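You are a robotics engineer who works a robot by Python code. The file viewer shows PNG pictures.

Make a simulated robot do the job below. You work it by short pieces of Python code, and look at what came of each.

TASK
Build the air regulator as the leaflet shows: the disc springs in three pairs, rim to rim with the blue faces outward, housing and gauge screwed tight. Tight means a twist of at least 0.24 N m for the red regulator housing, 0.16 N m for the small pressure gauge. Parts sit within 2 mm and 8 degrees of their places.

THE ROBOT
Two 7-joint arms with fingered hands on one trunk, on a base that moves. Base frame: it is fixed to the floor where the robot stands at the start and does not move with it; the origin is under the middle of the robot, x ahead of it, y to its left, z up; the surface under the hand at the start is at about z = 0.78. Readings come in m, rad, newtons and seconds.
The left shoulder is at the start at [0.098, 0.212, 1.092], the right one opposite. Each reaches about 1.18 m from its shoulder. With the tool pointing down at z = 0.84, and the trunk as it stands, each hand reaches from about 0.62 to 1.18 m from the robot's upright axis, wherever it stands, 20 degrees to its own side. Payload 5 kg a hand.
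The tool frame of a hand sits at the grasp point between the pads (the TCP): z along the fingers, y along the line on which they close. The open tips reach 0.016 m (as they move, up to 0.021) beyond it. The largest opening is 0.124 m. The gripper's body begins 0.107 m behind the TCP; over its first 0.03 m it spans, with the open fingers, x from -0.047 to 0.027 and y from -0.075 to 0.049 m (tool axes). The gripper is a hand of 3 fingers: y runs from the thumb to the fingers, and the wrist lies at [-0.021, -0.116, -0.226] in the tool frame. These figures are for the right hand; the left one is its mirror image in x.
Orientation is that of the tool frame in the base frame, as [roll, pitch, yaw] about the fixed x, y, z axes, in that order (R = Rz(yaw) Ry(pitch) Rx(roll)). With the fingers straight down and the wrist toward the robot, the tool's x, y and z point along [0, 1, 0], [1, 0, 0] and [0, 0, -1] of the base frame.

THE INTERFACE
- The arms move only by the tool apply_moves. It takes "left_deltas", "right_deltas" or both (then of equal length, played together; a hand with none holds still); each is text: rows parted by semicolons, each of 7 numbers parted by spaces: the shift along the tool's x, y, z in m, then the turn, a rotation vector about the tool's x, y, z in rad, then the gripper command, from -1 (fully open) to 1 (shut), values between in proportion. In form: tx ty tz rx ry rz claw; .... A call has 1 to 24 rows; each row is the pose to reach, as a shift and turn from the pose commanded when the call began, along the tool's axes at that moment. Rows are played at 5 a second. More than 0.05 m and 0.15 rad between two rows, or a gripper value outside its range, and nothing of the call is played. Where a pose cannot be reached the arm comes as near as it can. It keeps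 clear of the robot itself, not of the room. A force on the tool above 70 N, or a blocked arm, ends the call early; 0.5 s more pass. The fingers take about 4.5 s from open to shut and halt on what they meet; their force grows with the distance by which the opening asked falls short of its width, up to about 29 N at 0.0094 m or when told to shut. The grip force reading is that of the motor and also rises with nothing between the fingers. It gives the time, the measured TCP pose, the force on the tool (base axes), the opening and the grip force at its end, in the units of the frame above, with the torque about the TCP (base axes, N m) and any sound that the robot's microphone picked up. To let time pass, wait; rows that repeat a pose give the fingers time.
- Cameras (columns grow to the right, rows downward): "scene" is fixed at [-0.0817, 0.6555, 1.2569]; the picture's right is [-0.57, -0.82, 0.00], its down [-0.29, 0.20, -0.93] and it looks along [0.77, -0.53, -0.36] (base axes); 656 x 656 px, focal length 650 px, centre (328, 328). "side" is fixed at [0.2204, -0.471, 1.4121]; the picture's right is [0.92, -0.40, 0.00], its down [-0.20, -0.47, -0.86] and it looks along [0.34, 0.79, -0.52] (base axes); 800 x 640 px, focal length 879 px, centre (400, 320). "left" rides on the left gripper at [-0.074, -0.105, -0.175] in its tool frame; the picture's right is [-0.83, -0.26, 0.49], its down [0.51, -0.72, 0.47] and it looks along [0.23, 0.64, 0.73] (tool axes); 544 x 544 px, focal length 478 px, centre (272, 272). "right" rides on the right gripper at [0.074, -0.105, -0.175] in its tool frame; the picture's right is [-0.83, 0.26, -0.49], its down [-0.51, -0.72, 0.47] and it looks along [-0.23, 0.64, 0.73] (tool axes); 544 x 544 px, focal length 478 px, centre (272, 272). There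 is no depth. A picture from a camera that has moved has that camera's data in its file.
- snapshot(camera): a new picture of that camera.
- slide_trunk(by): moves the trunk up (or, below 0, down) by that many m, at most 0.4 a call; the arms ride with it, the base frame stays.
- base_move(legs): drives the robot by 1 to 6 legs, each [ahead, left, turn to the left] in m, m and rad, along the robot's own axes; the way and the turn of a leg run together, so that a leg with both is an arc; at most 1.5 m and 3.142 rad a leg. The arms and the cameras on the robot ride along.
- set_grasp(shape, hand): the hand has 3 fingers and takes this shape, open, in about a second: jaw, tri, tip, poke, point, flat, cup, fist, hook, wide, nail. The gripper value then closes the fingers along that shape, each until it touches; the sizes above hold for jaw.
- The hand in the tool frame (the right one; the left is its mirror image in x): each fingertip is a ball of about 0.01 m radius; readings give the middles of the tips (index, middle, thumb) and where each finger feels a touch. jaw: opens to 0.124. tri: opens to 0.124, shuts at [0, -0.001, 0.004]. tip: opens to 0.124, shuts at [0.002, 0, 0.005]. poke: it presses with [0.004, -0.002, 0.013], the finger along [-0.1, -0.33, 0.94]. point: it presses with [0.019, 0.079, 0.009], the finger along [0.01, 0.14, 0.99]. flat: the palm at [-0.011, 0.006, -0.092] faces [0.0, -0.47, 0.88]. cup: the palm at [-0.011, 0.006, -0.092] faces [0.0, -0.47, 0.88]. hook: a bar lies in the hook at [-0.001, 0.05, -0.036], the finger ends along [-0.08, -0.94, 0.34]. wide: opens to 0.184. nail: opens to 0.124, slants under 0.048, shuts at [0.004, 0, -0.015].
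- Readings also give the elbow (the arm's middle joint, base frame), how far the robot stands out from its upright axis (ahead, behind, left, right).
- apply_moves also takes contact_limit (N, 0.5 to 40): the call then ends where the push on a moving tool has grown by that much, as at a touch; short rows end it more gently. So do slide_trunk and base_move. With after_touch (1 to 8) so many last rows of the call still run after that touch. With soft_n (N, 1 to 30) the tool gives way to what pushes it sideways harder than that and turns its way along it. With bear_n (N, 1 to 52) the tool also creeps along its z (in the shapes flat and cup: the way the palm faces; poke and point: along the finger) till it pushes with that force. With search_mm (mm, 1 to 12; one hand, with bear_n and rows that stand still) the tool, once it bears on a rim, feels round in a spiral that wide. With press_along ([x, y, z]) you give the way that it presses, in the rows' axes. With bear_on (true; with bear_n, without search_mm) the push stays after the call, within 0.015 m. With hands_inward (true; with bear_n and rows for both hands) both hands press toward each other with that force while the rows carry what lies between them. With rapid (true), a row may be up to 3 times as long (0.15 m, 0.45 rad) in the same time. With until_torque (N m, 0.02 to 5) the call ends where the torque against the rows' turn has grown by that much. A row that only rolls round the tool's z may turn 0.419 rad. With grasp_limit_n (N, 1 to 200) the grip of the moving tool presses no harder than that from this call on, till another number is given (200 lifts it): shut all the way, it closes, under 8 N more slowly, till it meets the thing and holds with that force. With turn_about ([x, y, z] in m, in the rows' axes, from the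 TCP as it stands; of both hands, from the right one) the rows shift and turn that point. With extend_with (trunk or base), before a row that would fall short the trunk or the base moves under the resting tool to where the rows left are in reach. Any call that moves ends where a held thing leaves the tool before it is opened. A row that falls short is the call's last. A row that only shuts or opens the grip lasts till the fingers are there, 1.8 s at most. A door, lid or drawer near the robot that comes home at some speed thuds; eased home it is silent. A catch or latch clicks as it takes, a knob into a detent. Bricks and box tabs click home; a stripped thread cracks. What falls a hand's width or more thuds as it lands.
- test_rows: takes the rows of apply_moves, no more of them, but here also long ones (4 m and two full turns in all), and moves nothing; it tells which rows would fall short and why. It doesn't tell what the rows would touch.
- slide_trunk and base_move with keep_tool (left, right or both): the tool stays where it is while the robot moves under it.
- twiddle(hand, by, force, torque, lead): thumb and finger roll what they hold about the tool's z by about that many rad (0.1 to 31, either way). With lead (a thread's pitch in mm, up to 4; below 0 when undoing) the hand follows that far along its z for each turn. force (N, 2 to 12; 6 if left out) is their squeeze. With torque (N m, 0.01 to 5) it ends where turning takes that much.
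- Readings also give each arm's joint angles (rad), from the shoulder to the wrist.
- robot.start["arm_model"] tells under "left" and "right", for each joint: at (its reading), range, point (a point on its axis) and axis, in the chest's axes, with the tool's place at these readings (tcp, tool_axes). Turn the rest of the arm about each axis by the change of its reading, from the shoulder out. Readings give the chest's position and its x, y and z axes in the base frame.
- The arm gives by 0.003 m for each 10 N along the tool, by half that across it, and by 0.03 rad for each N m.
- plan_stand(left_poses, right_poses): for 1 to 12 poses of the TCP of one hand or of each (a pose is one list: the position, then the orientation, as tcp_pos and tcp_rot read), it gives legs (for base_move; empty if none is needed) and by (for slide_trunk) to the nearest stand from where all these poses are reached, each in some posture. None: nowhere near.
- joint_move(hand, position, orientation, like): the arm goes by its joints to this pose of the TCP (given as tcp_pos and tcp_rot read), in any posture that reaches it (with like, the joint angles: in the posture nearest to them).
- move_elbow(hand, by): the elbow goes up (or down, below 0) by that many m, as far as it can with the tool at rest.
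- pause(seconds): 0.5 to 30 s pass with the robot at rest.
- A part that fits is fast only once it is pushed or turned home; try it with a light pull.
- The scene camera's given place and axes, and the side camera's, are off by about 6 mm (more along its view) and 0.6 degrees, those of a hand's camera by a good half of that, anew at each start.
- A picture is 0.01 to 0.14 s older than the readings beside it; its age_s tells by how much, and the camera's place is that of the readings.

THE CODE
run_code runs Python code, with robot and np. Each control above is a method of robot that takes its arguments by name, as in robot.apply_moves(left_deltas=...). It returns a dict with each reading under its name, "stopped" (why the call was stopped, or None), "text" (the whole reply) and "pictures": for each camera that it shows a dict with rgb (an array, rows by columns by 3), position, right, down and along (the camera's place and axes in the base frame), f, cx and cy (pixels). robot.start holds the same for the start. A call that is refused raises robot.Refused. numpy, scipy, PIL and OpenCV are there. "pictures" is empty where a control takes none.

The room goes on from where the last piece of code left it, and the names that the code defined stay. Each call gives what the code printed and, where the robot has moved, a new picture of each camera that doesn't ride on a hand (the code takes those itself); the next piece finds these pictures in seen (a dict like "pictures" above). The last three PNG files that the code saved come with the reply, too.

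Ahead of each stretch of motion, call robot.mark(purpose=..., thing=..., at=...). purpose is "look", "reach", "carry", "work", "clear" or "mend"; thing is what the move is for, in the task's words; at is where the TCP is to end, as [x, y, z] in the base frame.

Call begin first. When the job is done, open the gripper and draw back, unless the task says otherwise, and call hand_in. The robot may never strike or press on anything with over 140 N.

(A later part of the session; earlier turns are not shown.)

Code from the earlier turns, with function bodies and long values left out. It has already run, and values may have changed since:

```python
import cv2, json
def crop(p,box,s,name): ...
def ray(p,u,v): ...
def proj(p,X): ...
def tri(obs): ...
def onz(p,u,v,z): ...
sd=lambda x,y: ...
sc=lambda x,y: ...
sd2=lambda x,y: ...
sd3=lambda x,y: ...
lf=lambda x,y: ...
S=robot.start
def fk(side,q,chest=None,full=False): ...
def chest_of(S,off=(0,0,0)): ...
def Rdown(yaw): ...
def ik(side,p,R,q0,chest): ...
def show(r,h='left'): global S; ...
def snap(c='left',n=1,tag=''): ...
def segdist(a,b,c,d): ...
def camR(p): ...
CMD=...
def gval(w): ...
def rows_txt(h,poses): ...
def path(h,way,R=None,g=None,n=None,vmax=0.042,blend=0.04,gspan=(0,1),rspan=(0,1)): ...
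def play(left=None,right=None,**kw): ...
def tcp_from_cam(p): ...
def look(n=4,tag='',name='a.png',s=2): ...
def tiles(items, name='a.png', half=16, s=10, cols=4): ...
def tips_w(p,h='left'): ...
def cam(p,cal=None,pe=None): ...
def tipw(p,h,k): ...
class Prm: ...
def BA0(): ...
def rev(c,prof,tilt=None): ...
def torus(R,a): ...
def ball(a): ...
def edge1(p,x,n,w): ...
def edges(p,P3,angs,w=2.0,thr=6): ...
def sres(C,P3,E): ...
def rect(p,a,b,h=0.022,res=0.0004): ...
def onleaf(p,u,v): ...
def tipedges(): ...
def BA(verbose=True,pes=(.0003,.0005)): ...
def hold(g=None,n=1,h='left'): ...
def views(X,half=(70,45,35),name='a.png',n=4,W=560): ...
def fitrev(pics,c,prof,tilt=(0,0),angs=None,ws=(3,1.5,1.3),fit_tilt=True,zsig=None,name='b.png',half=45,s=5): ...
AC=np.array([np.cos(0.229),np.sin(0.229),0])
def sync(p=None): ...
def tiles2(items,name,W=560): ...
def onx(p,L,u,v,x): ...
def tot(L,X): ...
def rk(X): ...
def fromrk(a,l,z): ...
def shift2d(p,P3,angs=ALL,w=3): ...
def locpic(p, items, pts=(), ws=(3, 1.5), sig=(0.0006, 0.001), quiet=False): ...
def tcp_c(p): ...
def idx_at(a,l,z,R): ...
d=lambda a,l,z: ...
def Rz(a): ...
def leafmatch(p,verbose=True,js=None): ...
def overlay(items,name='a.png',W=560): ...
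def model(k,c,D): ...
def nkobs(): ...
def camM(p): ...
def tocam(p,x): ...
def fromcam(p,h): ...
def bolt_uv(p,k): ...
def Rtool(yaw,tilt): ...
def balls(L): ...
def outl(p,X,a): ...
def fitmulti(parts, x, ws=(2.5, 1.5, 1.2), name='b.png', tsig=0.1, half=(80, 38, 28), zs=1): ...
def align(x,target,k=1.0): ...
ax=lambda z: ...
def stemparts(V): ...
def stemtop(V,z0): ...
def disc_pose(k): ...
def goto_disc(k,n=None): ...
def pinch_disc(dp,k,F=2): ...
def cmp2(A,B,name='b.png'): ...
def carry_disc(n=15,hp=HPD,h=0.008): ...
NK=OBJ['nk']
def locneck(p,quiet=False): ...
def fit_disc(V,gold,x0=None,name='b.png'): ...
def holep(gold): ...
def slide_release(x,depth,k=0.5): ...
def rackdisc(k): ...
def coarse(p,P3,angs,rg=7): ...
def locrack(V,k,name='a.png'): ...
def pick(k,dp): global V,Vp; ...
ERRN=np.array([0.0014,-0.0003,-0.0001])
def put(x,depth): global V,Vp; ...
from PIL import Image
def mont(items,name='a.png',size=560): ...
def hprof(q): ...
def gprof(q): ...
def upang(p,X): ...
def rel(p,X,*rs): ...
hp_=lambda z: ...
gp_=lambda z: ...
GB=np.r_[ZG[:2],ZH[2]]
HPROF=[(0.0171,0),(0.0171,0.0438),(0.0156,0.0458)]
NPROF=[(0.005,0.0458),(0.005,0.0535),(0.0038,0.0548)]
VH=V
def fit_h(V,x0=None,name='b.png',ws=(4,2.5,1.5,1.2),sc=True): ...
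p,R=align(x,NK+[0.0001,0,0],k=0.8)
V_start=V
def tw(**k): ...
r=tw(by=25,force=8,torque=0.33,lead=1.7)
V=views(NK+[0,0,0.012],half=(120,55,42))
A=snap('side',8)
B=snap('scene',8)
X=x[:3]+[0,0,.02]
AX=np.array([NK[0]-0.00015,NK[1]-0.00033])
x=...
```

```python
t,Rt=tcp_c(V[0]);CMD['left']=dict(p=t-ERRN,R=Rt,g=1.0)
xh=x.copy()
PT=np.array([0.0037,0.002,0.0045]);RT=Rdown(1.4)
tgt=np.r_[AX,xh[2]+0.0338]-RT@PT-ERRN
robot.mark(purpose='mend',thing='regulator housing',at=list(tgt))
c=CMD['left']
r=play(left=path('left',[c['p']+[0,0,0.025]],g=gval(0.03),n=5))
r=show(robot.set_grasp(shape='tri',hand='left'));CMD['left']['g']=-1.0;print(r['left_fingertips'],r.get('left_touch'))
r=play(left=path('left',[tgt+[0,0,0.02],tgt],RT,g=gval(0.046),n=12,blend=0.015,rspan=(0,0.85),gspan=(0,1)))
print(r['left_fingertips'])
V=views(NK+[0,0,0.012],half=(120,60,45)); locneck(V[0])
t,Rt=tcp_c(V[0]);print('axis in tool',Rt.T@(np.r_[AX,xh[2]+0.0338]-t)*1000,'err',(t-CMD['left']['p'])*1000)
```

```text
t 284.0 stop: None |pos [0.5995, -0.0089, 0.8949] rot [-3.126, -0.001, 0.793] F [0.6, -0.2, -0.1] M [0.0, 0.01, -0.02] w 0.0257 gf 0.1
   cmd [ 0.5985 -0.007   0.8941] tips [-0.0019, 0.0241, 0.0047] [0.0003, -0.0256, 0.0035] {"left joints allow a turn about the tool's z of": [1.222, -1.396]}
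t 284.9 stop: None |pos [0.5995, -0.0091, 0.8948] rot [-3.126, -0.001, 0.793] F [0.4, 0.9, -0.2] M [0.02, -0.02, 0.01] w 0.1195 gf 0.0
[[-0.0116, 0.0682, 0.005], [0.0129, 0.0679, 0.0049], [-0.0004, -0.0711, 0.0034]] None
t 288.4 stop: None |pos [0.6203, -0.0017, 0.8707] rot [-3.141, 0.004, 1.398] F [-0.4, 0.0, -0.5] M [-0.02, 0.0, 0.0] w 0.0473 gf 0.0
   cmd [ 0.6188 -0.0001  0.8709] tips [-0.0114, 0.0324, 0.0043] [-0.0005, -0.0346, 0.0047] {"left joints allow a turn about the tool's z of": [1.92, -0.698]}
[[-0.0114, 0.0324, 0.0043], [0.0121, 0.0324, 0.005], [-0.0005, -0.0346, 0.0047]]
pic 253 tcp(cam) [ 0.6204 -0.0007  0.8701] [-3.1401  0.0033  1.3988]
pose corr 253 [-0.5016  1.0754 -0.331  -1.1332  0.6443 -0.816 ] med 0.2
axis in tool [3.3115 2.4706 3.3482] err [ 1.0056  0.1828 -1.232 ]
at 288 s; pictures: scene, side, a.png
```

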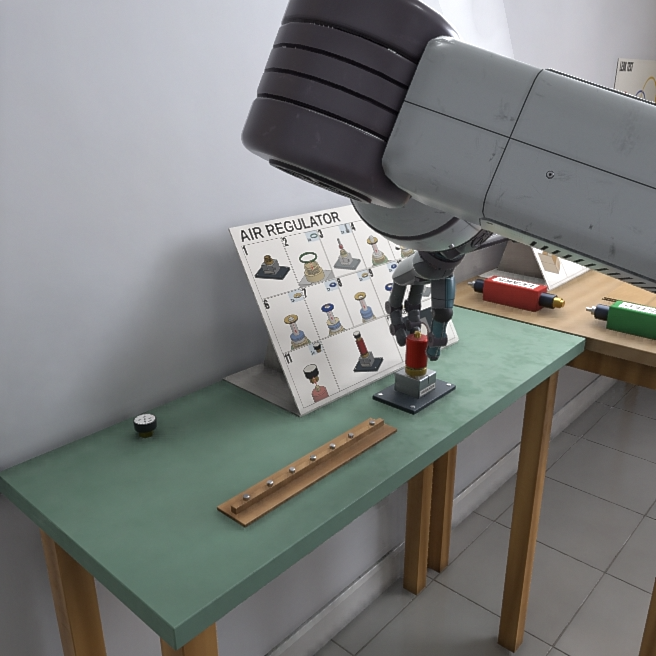

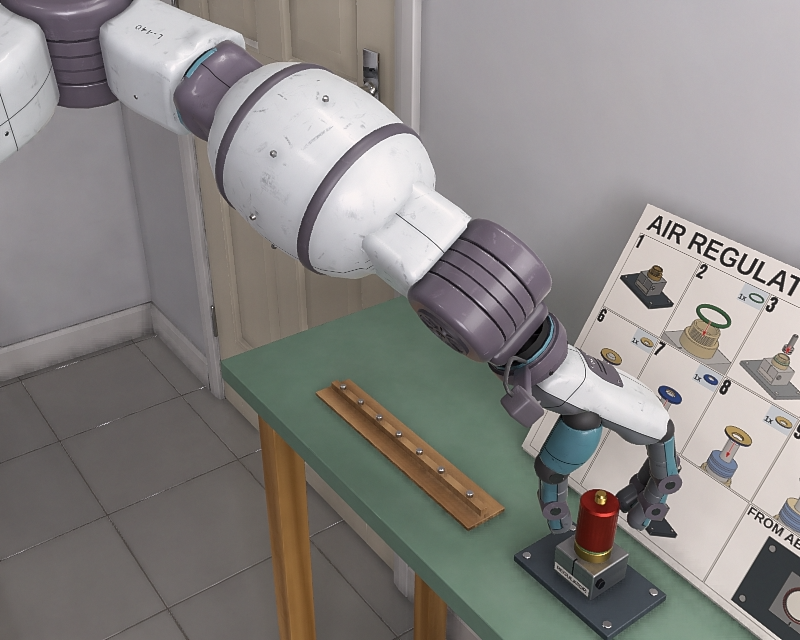

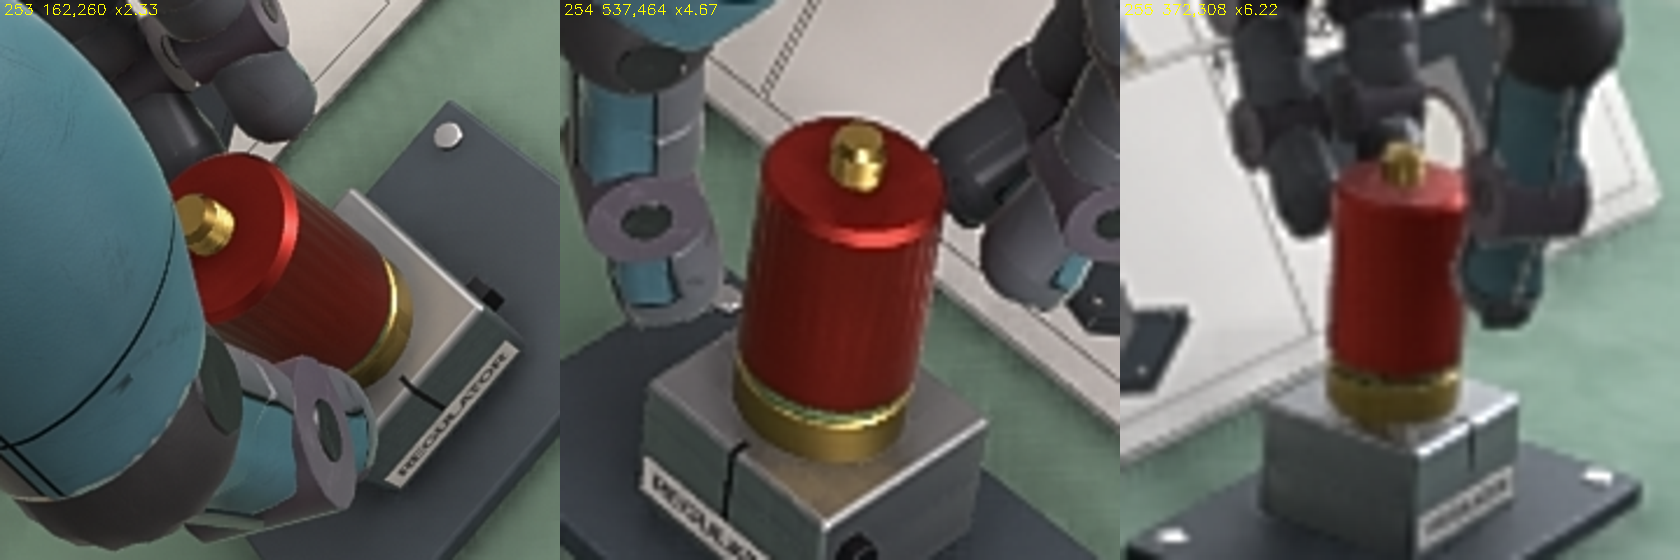

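```python
c=CMD['left'];p=c['p']+c['R']@np.array([0.003,0.0015,0]);R=c['R']
robot.mark(purpose='reach',thing='regulator housing',at=list(p))
r=play(left=[(p,R,gval(0.040)),(p,R,1.0)],grasp_limit_n=200)
print(r['left_fingertips'])
V=views(NK+[0,0,0.012],half=(120,60,45),name='b.png'); locneck(V[0]);Vg=V
t,Rt=tcp_c(V[0]);axt=Rt.T@(np.r_[AX,xh[2]+0.0338]-t);print('axis in tool',axt*1000,'err',(t-CMD['left']['p'])*1000)
def turn_poses(angs,axt,pitch=0.0017,g=1.0):
    c=CMD['left'];o=c['p']+c['R']@axt
    return [(o+Rz(-a)@(c['p']-o)-[0,0,pitch*a/2/np.pi],Rz(-a)@c['R'],g) for a in angs]
tc=r.get('left_touch')
if r['stopped'] is None and tc and all(q is not None for q in tc):
    robot.mark(purpose='work',thing='regulator housing',at=list(p))
    C0=dict(CMD['left'])
    r=play(left=turn_poses(np.arange(1,25)*0.04,axt),until_torque=0.33)
    print(r['left_fingertips'])
    V=views(NK+[0,0,0.012],half=(120,60,45)); locneck(V[0])
    t,Rt=tcp_c(V[0]);print('axis in tool',Rt.T@(np.r_[AX,xh[2]+0.0338]-t)*1000)
```

```text
t 290.1 stop: None |pos [0.622, 0.0011, 0.8702] rot [3.14, 0.004, 1.396] F [0.6, -1.3, -0.1] M [0.0, 0.01, -0.04] w 0.025 gf 24.1
   cmd [0.6208 0.0026 0.8709] tips [-0.012, 0.0204, 0.0053] [0.0, -0.0242, 0.0035] {'left_touch': [[-0.0089, 0.0143, 0.0055], [0.0086, 0.0158, 0.004], [0.0, -0.0163, 0.0031]], "left joints allow a turn about the tool's z of": [1.92, -0.873]}
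[[-0.012, 0.0204, 0.0053], [0.0131, 0.0216, 0.0042], [0.0, -0.0242, 0.0035]]
pic 256 tcp(cam) [0.6213 0.0016 0.8698] [-3.1396  0.0031  1.3981]
pose corr 256 [ 0.824   0.7345 -0.5002 -1.2374  0.1727 -1.082 ] med 0.24
axis in tool [1.0518 0.4335 2.9116] err [ 1.4106 -0.6445 -1.6829]
t 294.4 stop: stopped in row 9 (left hand): the torque grew by the amount asked; the commanded pose is now the measured one |pos [0.6214, 0.0007, 0.87] rot [3.138, -0.003, 1.081] F [-1.9, -1.0, 0.4] M [-0.01, 0.0, 0.36] w 0.0237 gf 28.8
   cmd [0.6202 0.0035 0.8706] tips [-0.0144, 0.0194, 0.0047] [-0.0018, -0.0227, 0.0024] {'left_touch': [[-0.0088, 0.0149, 0.005], [0.0089, 0.0155, 0.0038], [-0.0007, -0.0161, 0.0029]], "left joints allow a turn about the tool's z of": [1.571, -1.047], 'stopped in row 9 (left hand)': 'the torque grew by the amount asked; the commanded pose is now the measured one'}
[[-0.0144, 0.0194, 0.0047], [0.0139, 0.021, 0.0037], [-0.0018, -0.0227, 0.0024]]
pic 259 tcp(cam) [0.6206 0.0025 0.8702] [ 3.1377 -0.0018  1.0803]
pose corr 259 [ 1.0351  0.2236 -1.0804 -0.4403  0.6161 -0.9551] med 0.25
axis in tool [0.9454 0.8597 2.8152]
at 294 s; pictures: scene, side, b.png, a.png
```

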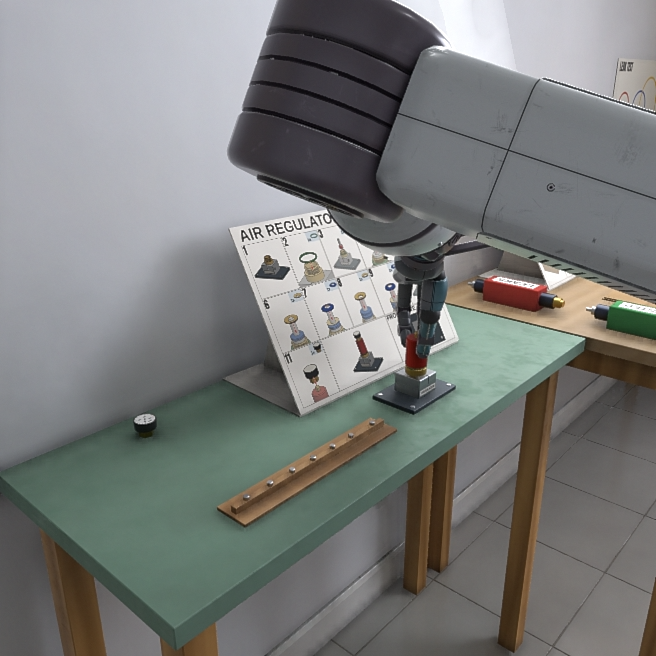

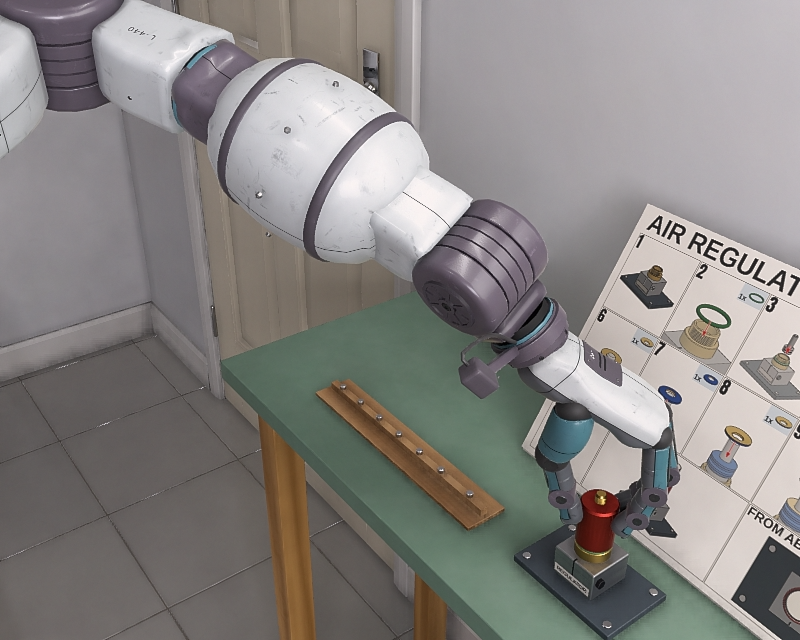

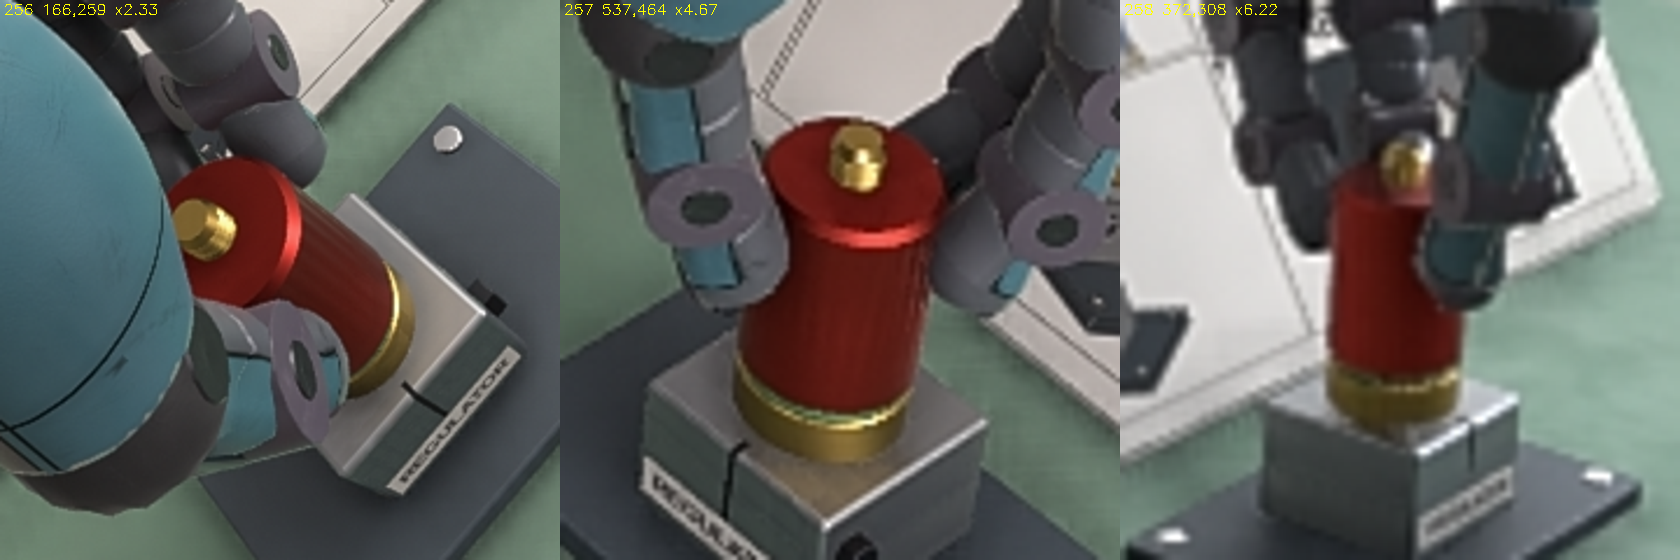

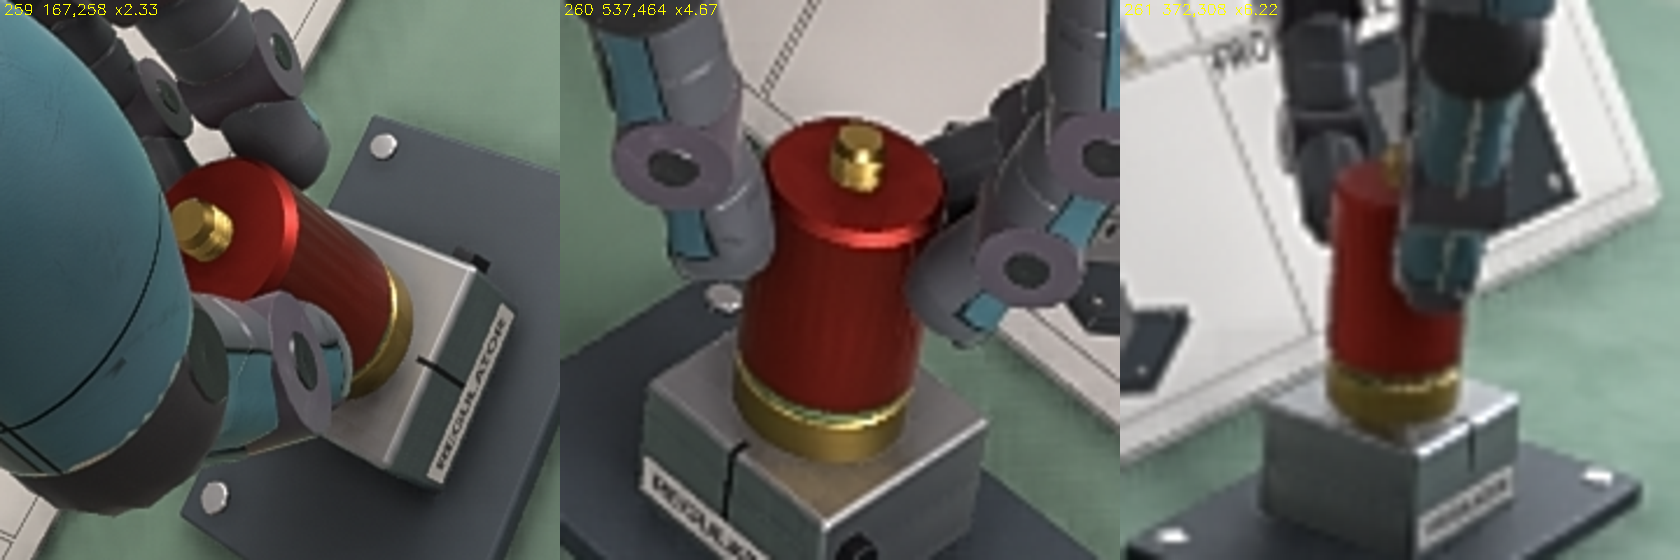

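```python
from scipy.ndimage import map_coordinates, gaussian_filter1d
def unwrap(p,c,r,z0,z1,a0,a1,n=360,m=30):
    an=np.radians(np.linspace(a0,a1,n));zs=np.linspace(z0,z1,m)
    P=np.array([[c[0]+r*np.cos(a),c[1]+r*np.sin(a),c[2]+z] for z in zs for a in an]);uv=proj(cam(p),P)
    return np.stack([map_coordinates(p['rgb'][...,k].astype(float),[uv[:,1]-.5,uv[:,0]-.5],order=3).reshape(m,n) for k in range(3)],-1)
c=np.r_[AX,xh[2]]
import matplotlib; matplotlib.use('Agg'); import matplotlib.pyplot as plt
fig,ax=plt.subplots(2,1,figsize=(14,7))
for P_,nm in((Vg,'before'),(V,'after')):
    for i,(a0,a1) in enumerate([(-175,-90),(-160,-90)]):
        u=unwrap(P_[i],c,0.0171,0.002,0.018 if i else 0.035,a0,a1)[...,0].mean(0)
        ax[i].plot(np.linspace(a0,a1,360),u-gaussian_filter1d(u,25),label=nm)
ax[0].legend();fig.savefig('a.png',dpi=90)
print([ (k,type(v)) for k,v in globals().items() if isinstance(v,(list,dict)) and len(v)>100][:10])
Image.fromarray(V[0]['rgb']).resize((1088,1088),Image.LANCZOS).save('c.png')
```

```text
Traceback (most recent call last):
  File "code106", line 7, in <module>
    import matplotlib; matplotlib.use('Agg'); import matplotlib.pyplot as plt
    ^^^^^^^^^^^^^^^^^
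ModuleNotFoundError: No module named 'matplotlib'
at 294 s; pictures: none, as the robot has not moved
```

```python
def plot(curves,W=1400,H=250):
    im=np.full((H,W,3),255,np.uint8);m=max(np.abs(c).max() for c in curves)
    for c,col in zip(curves,[(255,0,0),(0,0,255),(0,160,0),(0,0,0)]):
        pts=np.c_[np.linspace(0,W-1,len(c)),H/2-c/m*H*.45].astype(np.int32);cv2.polylines(im,[pts],False,col,1)
    return im
ims=[]
for i,(a0,a1) in enumerate([(-170,-90),(-160,-80)]):
    cs=[]
    for P_ in(Vg,V):
        U=unwrap(P_[i],c,0.0171,0.002,0.018 if i else 0.035,a0,a1)[...,0];u=U.mean(0);cs.append(u-gaussian_filter1d(u,25))
        ims.append(np.repeat(cv2.resize(np.clip((U-gaussian_filter1d(U,25,axis=1))*15+128,0,255).astype(np.uint8),(1400,90))[...,None],3,2))
    ims.append(plot(cs))
Image.fromarray(np.vstack(ims)).save('a.png')
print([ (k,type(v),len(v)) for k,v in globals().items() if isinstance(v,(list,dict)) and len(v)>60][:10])
Image.fromarray(V[0]['rgb']).resize((1088,1088),Image.LANCZOS).save('c.png')
A=VH[1]
Image.fromarray(np.hstack([np.array(Image.fromarray(A['rgb']).crop((615,450,705,540)).resize((720,720),Image.BICUBIC)),np.array(Image.fromarray(V[0]['rgb']).crop((280,340,380,440)).resize((720,720),Image.BICUBIC))])).save('b.png')
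```

```text
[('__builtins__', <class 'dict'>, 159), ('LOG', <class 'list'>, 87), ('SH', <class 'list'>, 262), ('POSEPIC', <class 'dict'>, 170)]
at 294 s; pictures: a.png, c.png, b.png
```

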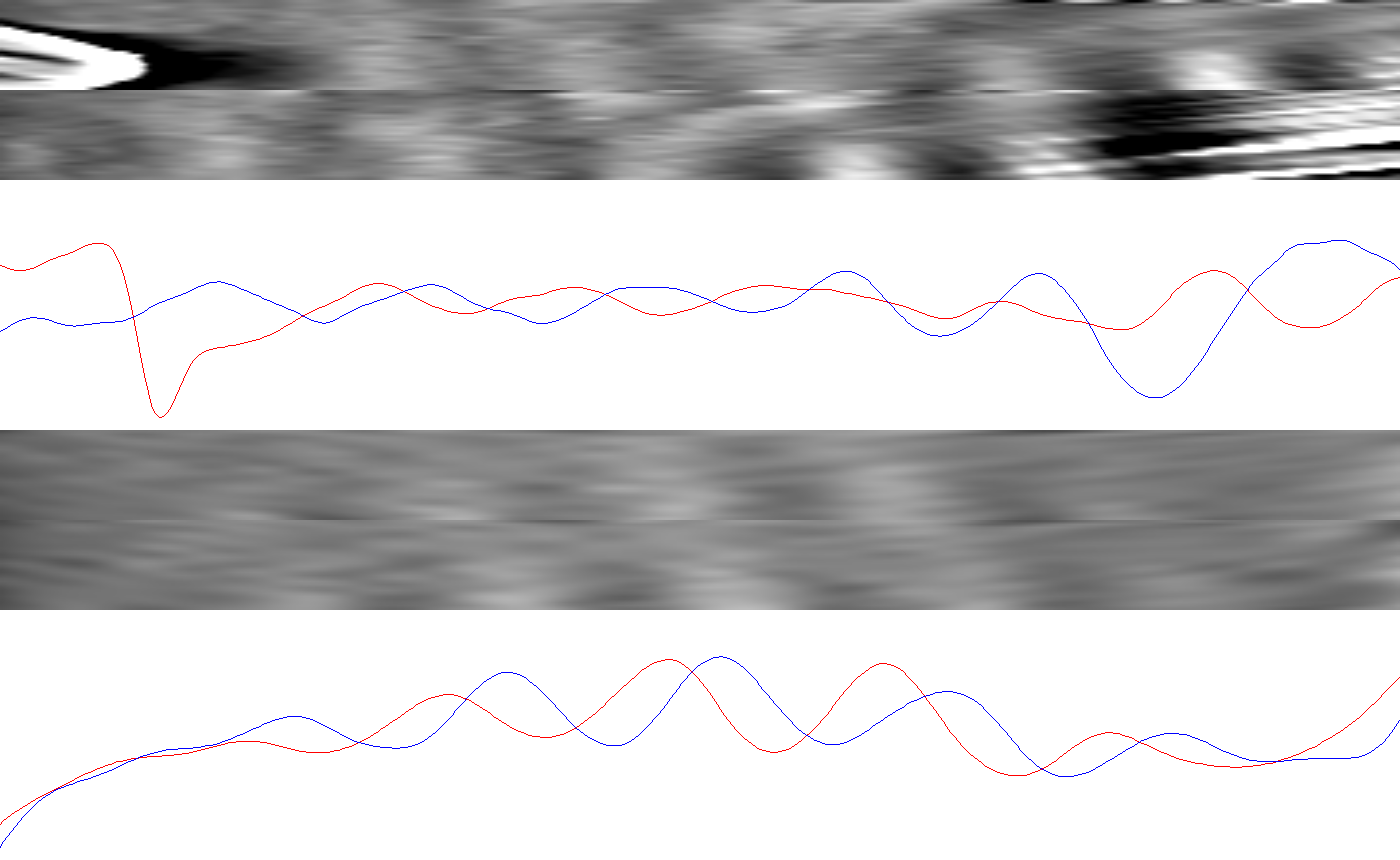

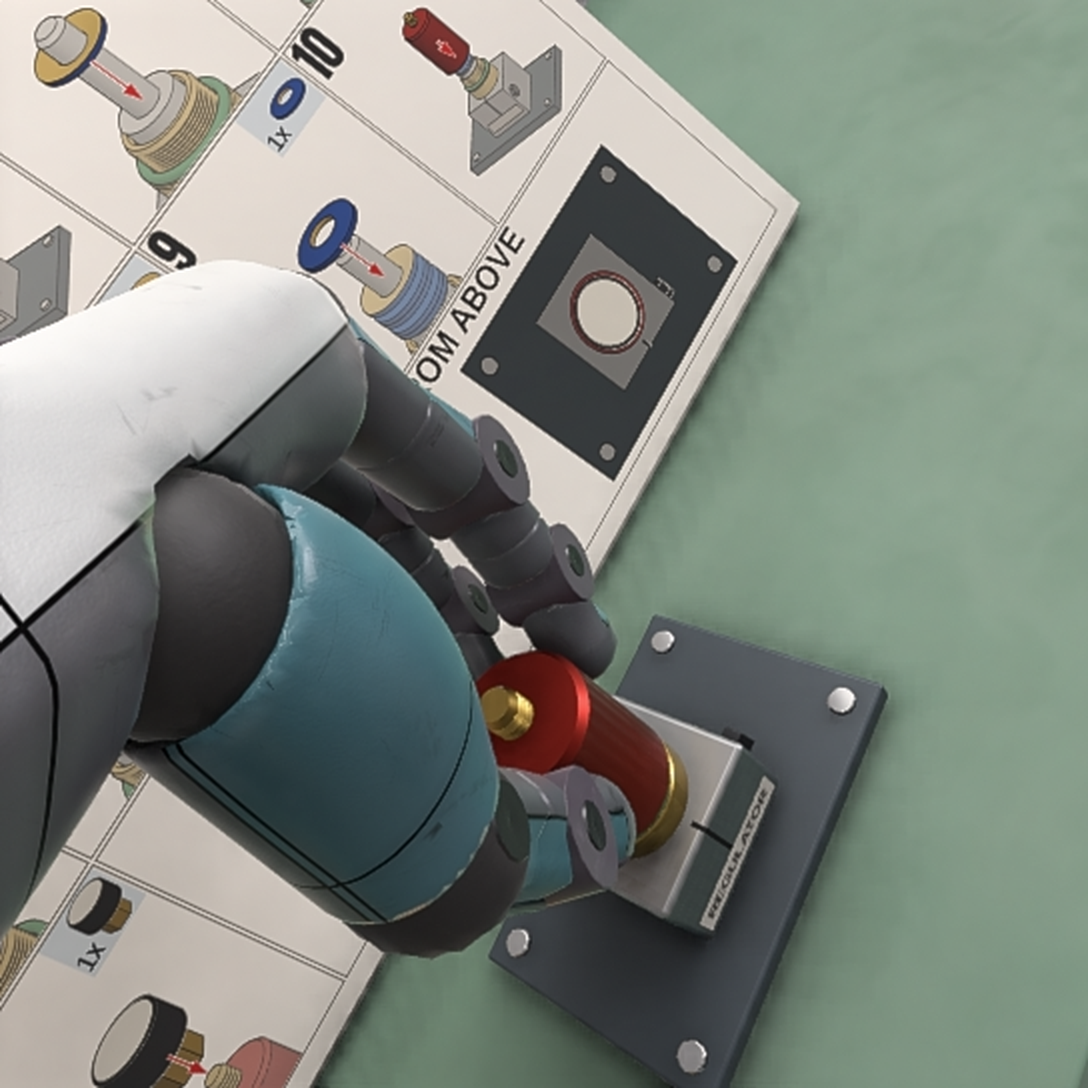

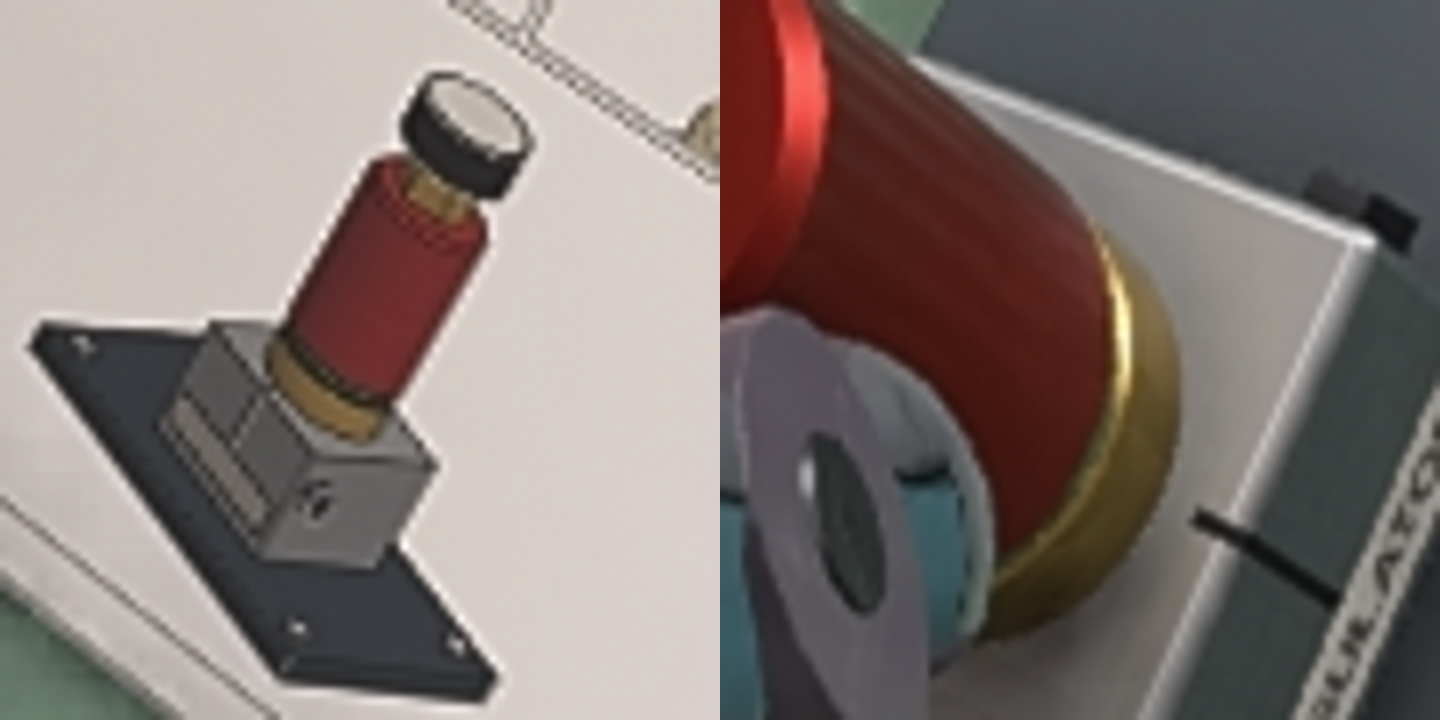

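```python
A=V[1];L=VH[0]
# table back edge
for p,pts in((VH[1],[(470,292),(510,317),(550,341)]),(V[2],[(60,447),(120,423),(200,390)]),(L,[(260,198),(310,141),(370,72)])):
    out=[]
    for u,v in pts:
        col=p['rgb'][v-8:v+9,u].astype(float);g=col[:,1]-(col[:,0]+col[:,2])/2;mid=(g[:3].mean()+g[-3:].mean())/2
        k=np.argmax(g>mid);vv=v-8+k-1+(mid-g[k-1])/(g[k]-g[k-1])+.5
        out.append(round(float(onz(cam(p),u+.5,vv,0.779)@AC),4))
    print(p['cam'],out)
print('gauge AC',GB@AC)
t,Rt=tcp_c(L)
grid=[]
for xx in(-0.012,0.022):
    grid.append(np.array([t+Rt@np.array([xx,y,z]) for y in(0.05,0.06,0.07) for z in np.linspace(-0.11,0.01,72)]))
overlay([(VH[1],t+[0.02,0,0.04],65,grid),(L,t+Rt@np.array([0,.04,-.04]),130,grid)],'a.png')
```

```text
side [0.8971, 0.88, 0.8795]
scene [0.8774, 0.8783, 0.8797]
left [0.8788, 0.8795, 0.8799]
gauge AC 0.819100424309097
at 294 s; pictures: a.png
```

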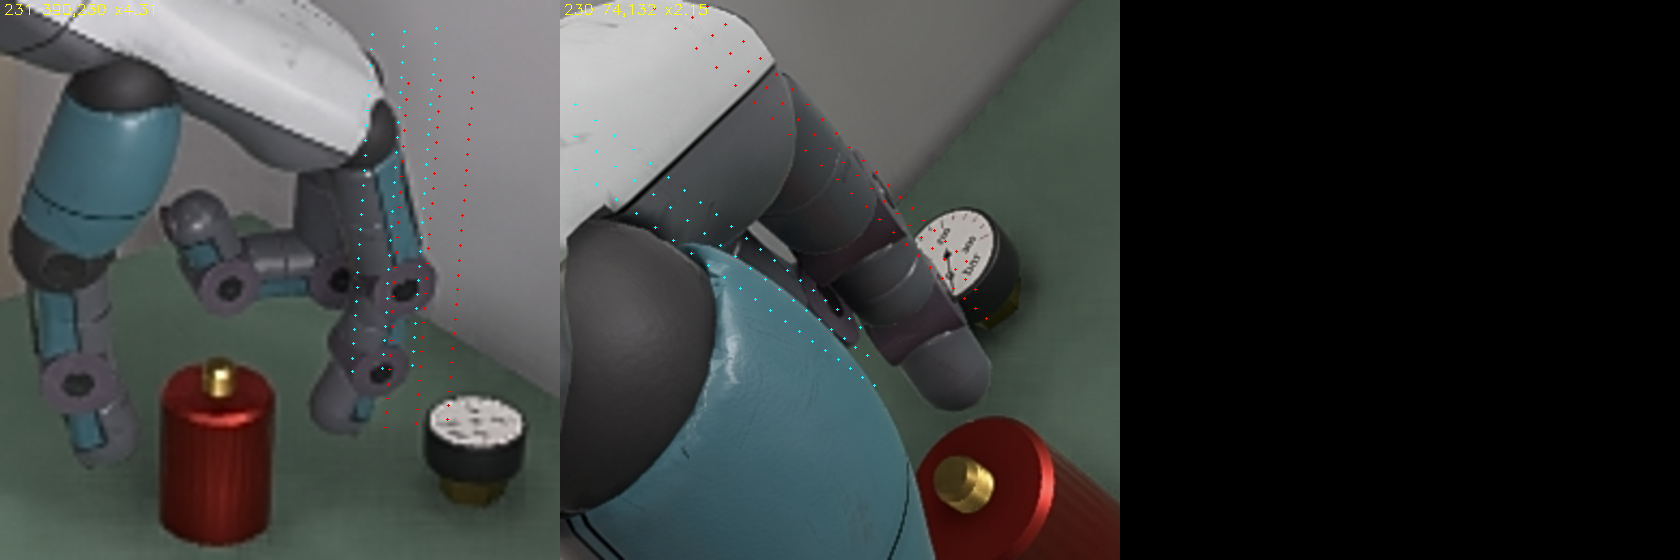

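```python
t,Rt=tcp_c(V[0]);CMD['left']=dict(p=t-ERRN+[0,0,0.0005],R=Rt,g=1.0)
V_tight=V
RG=Rdown(1.0);PM=np.array([-0.0008,0.0005,0.0042]);ERRG=np.array([0.0014,0,-0.0008])
tgt=GB+[0,0,0.0185]-RG@PM-ERRG
c=CMD['left']
robot.mark(purpose='clear',thing='regulator housing',at=list(c['p']+[0,0,0.05]))
r=play(left=hold(gval(0.046),1))
V=views(NK+[0,0,0.012],half=(120,55,42)); locneck(V[0]); xh=fit_h(V,xh,ws=(1.5,1.2),name='c.png',sc=False);V_rel=V
if not r.get('left_touch'):
    robot.mark(purpose='reach',thing='pressure gauge',at=list(tgt))
    pre=tgt-0.025*AC+[0,0,0.045]
    ps=path('left',[np.r_[c['p'][:2],0.935],[0.59,0.19,0.925],[0.66,0.37,0.88],pre],RG,blend=0.04,rspan=(0.2,0.9),n=22)
    tr=robot.test_rows(left_deltas=rows_txt('left',ps[:22]+[(tgt,RG,0)]))['text'];print(tr[:200])
    if tr.startswith('every'):
        r=play(left=ps)
        r=show(robot.set_grasp(shape='tip',hand='left')); CMD['left']['g']=-1.0
        V=views(GB+[0,0,0.02],half=(110,70,50))
```

```text
t 295.8 stop: None |pos [0.6215, 0.0009, 0.8702] rot [3.14, -0.003, 1.069] F [0.5, 0.3, 0.3] M [0.02, -0.04, 0.0] w 0.0459 gf 0.0
   cmd [0.6202 0.0028 0.8697] tips [-0.011, 0.0338, 0.0049] [-0.0005, -0.034, 0.0036] {'left_mean force': [-0.56, -0.4, -0.28], 'right_mean force': [-0.2, -0.06, -0.29], "left joints allow a turn about the tool's z of": [1.571, -1.047]}
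pic 262 tcp(cam) [0.6215 0.0021 0.8692] [ 3.1398 -0.0013  1.0711]
pose corr 262 [ 0.2624  0.705  -0.0365 -1.1311  0.4213 -0.2288] med 0.29
fit [0.6226 0.0029 0.8328] tilt deg [-0.1514 -0.0153] n [34, 17, 39, 10] med 0.23
bottom-NK [-0.3435 -0.3407 -6.0637] in tool [ 0.7129  0.549  36.3049] err [ 1.5327 -0.217  -0.5932]
every row is in reach
left fingertips at the last pose, as now bent (base frame): [[0.771, 0.373, 0.8], [0.784, 0.393, 0.8], [0.721, 0.42, 0.802]]
t 300.5 stop: None |pos [0.7248, 0.3959, 0.8489] rot [3.138, -0.002, 0.996] F [0.2, -0.2, 0.7] M [-0.03, 0.04, -0.03] w 0.0458 gf 0.1
   cmd [0.7216 0.3973 0.8475] tips [-0.011, 0.0338, 0.0049] [-0.0005, -0.034, 0.0036] {"left joints allow a turn about the tool's z of": [0.873, -2.618]}
t 301.4 stop: None |pos [0.7247, 0.3959, 0.8488] rot [3.141, -0.004, 0.996] F [-0.3, 0.0, -0.2] M [-0.01, -0.01, -0.02] w 0.1127 gf 0.0
pic 265 tcp(cam) [0.7257 0.3961 0.8471] [ 3.141  -0.0022  0.9961]
at 304 s; pictures: scene, side, c.png, a.png
```

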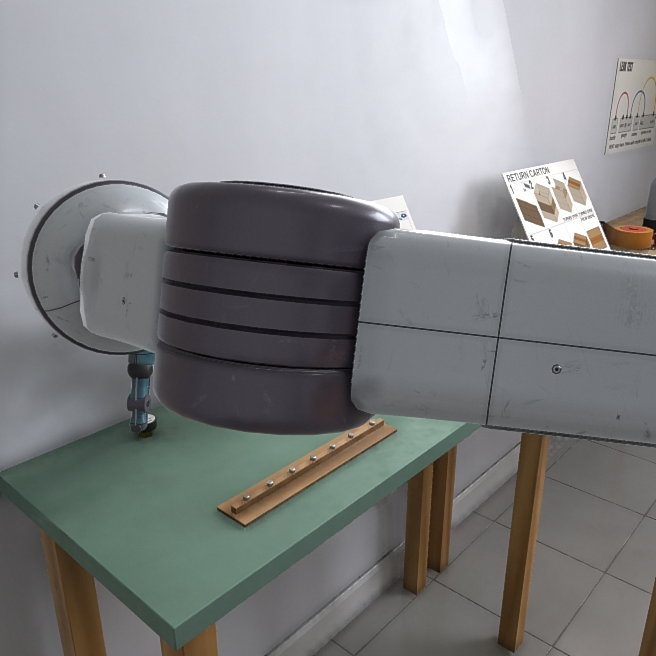

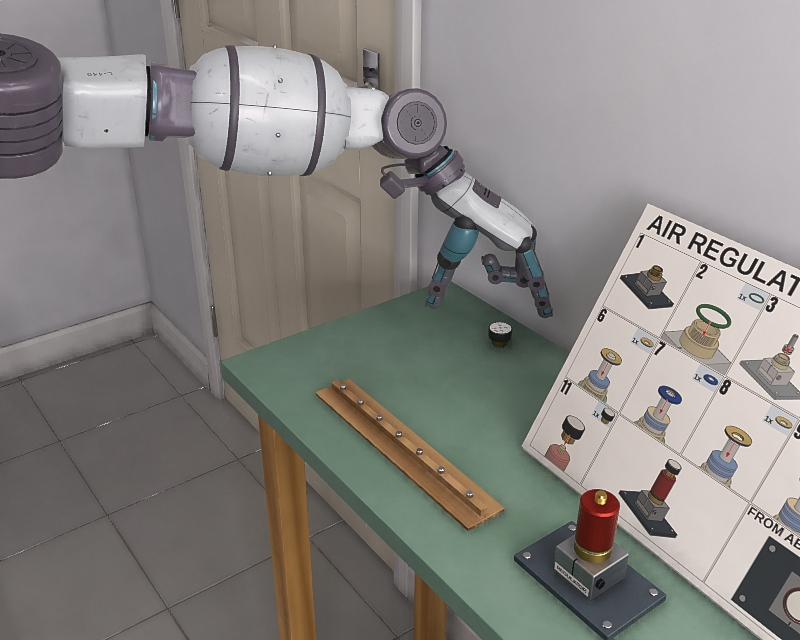

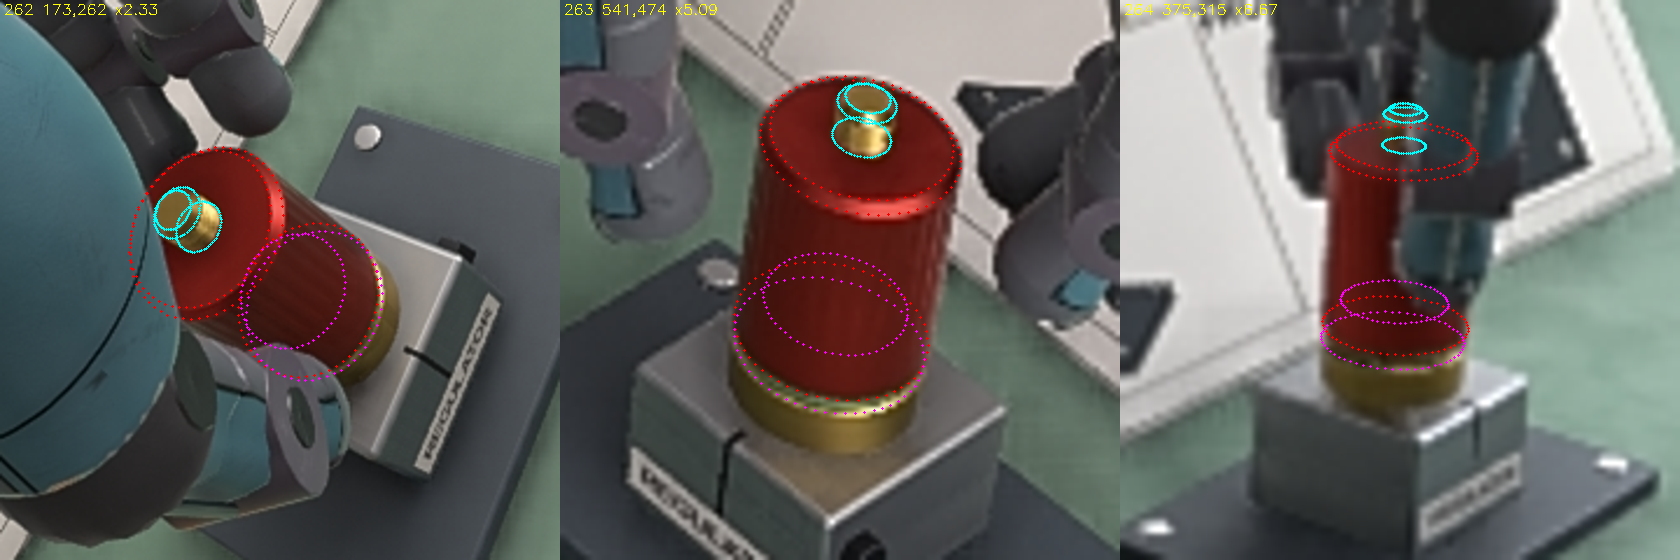

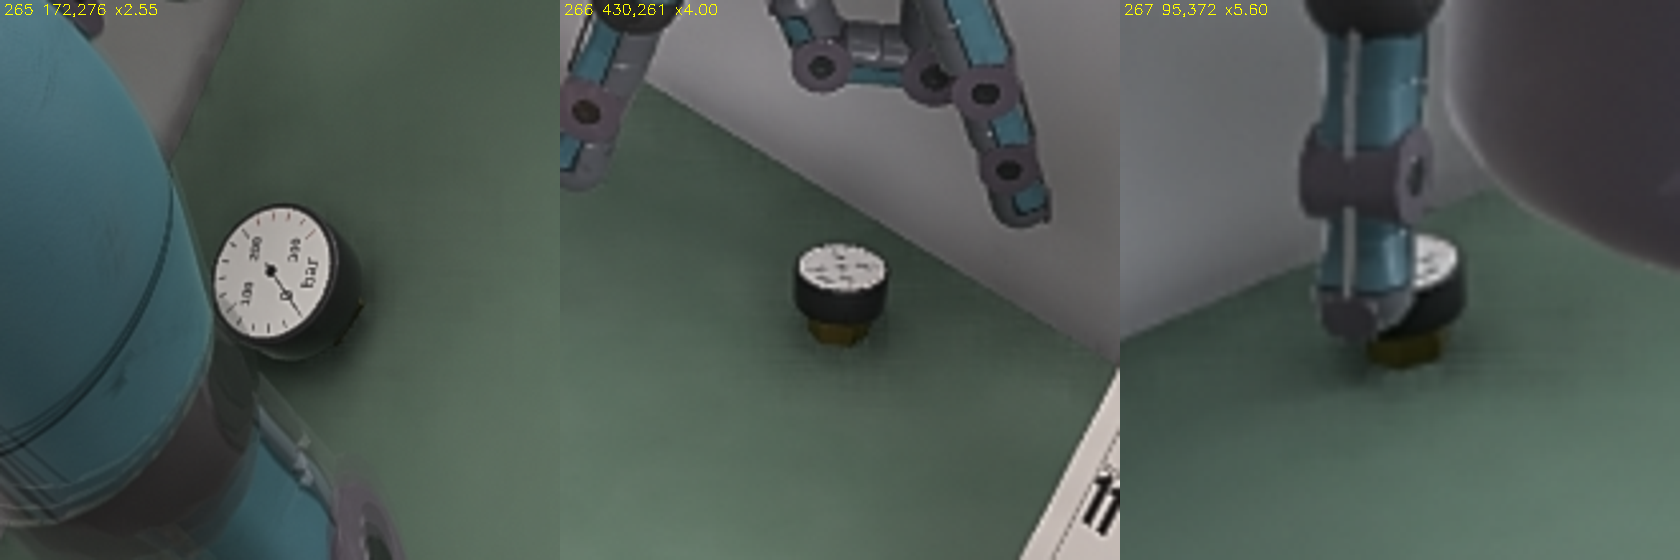

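```python
GFACE=[(0.0142,0.0252)]; GBODY=[(0.0150,0.0110),(0.0160,0.0122),(0.0160,0.0238),(0.0150,0.0250)]
L=V[0]
locpic(L,[(rev(GB,GFACE),np.arange(0,360,8))],ws=(4,2,1.3),sig=(.0009,.0015))
t,Rt=tcp_c(L);e=t-CMD['left']['p'];print('err',e*1000)
ERRG=0.5*e+0.5*(np.array(S['left_tcp_pos'])-[.0003,-.0012,.0011]-CMD['left']['p']);print(ERRG*1000)
tgt=GB+[0,0,0.0185]-RG@PM-ERRG
r=play(left=path('left',[tgt+[0,0,0.022],tgt],RG,g=gval(0.043),n=14,blend=0.02,gspan=(0,0.9)),contact_limit=3)
V=views(GB+[0,0,0.02],half=(90,45,40));L=V[0]
locpic(L,[(rev(GB,GFACE),rel(L,GB,(-40,190,8)))],ws=(4,2,1.3),sig=(.0009,.0015))
t,Rt=tcp_c(L);gt=Rt.T@(GB+[0,0,.0185]-t);print('gauge grasp pt in tool',gt*1000,'err',(t-CMD['left']['p'])*1000)
b=balls(L)
overlay([(p,GB+[0,0,.018],hf,[rev(GB,GBODY),rev(GB,GFACE),outl(p,b[0],0.0092),outl(p,b[1],0.0107)]) for p,hf in zip(V,(85,36,32))],'a.png')
```

```text
pose corr 265 [ 0.4903  0.5122 -0.1693  0.2954 -0.1191  0.1804] med 0.17
err [ 4.5509 -0.6069 -0.5563]
[ 3.6674 -0.3951 -0.1939]
t 309.6 stop: None |pos [0.7465, 0.4022, 0.8037] rot [3.141, -0.002, 0.996] F [-0.2, -1.4, 0.3] M [0.04, 0.04, 0.04] w 0.0412 gf 0.1
   cmd [0.7437 0.4034 0.8019] tips [-0.0018, 0.0303, 0.0057] [0.0, -0.0319, 0.0041] {"left joints allow a turn about the tool's z of": [0.698, -2.443]}
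pic 268 tcp(cam) [0.7482 0.402  0.8027] [ 3.1398 -0.0031  0.9958]
pose corr 268 [-0.348   0.9638 -0.6827  0.3558  0.5642  0.247 ] med 0.2
gauge grasp pt in tool [-1.1035  0.196   4.4355] err [ 4.0795 -0.3145  0.0448]
at 310 s; pictures: scene, side, a.png
```

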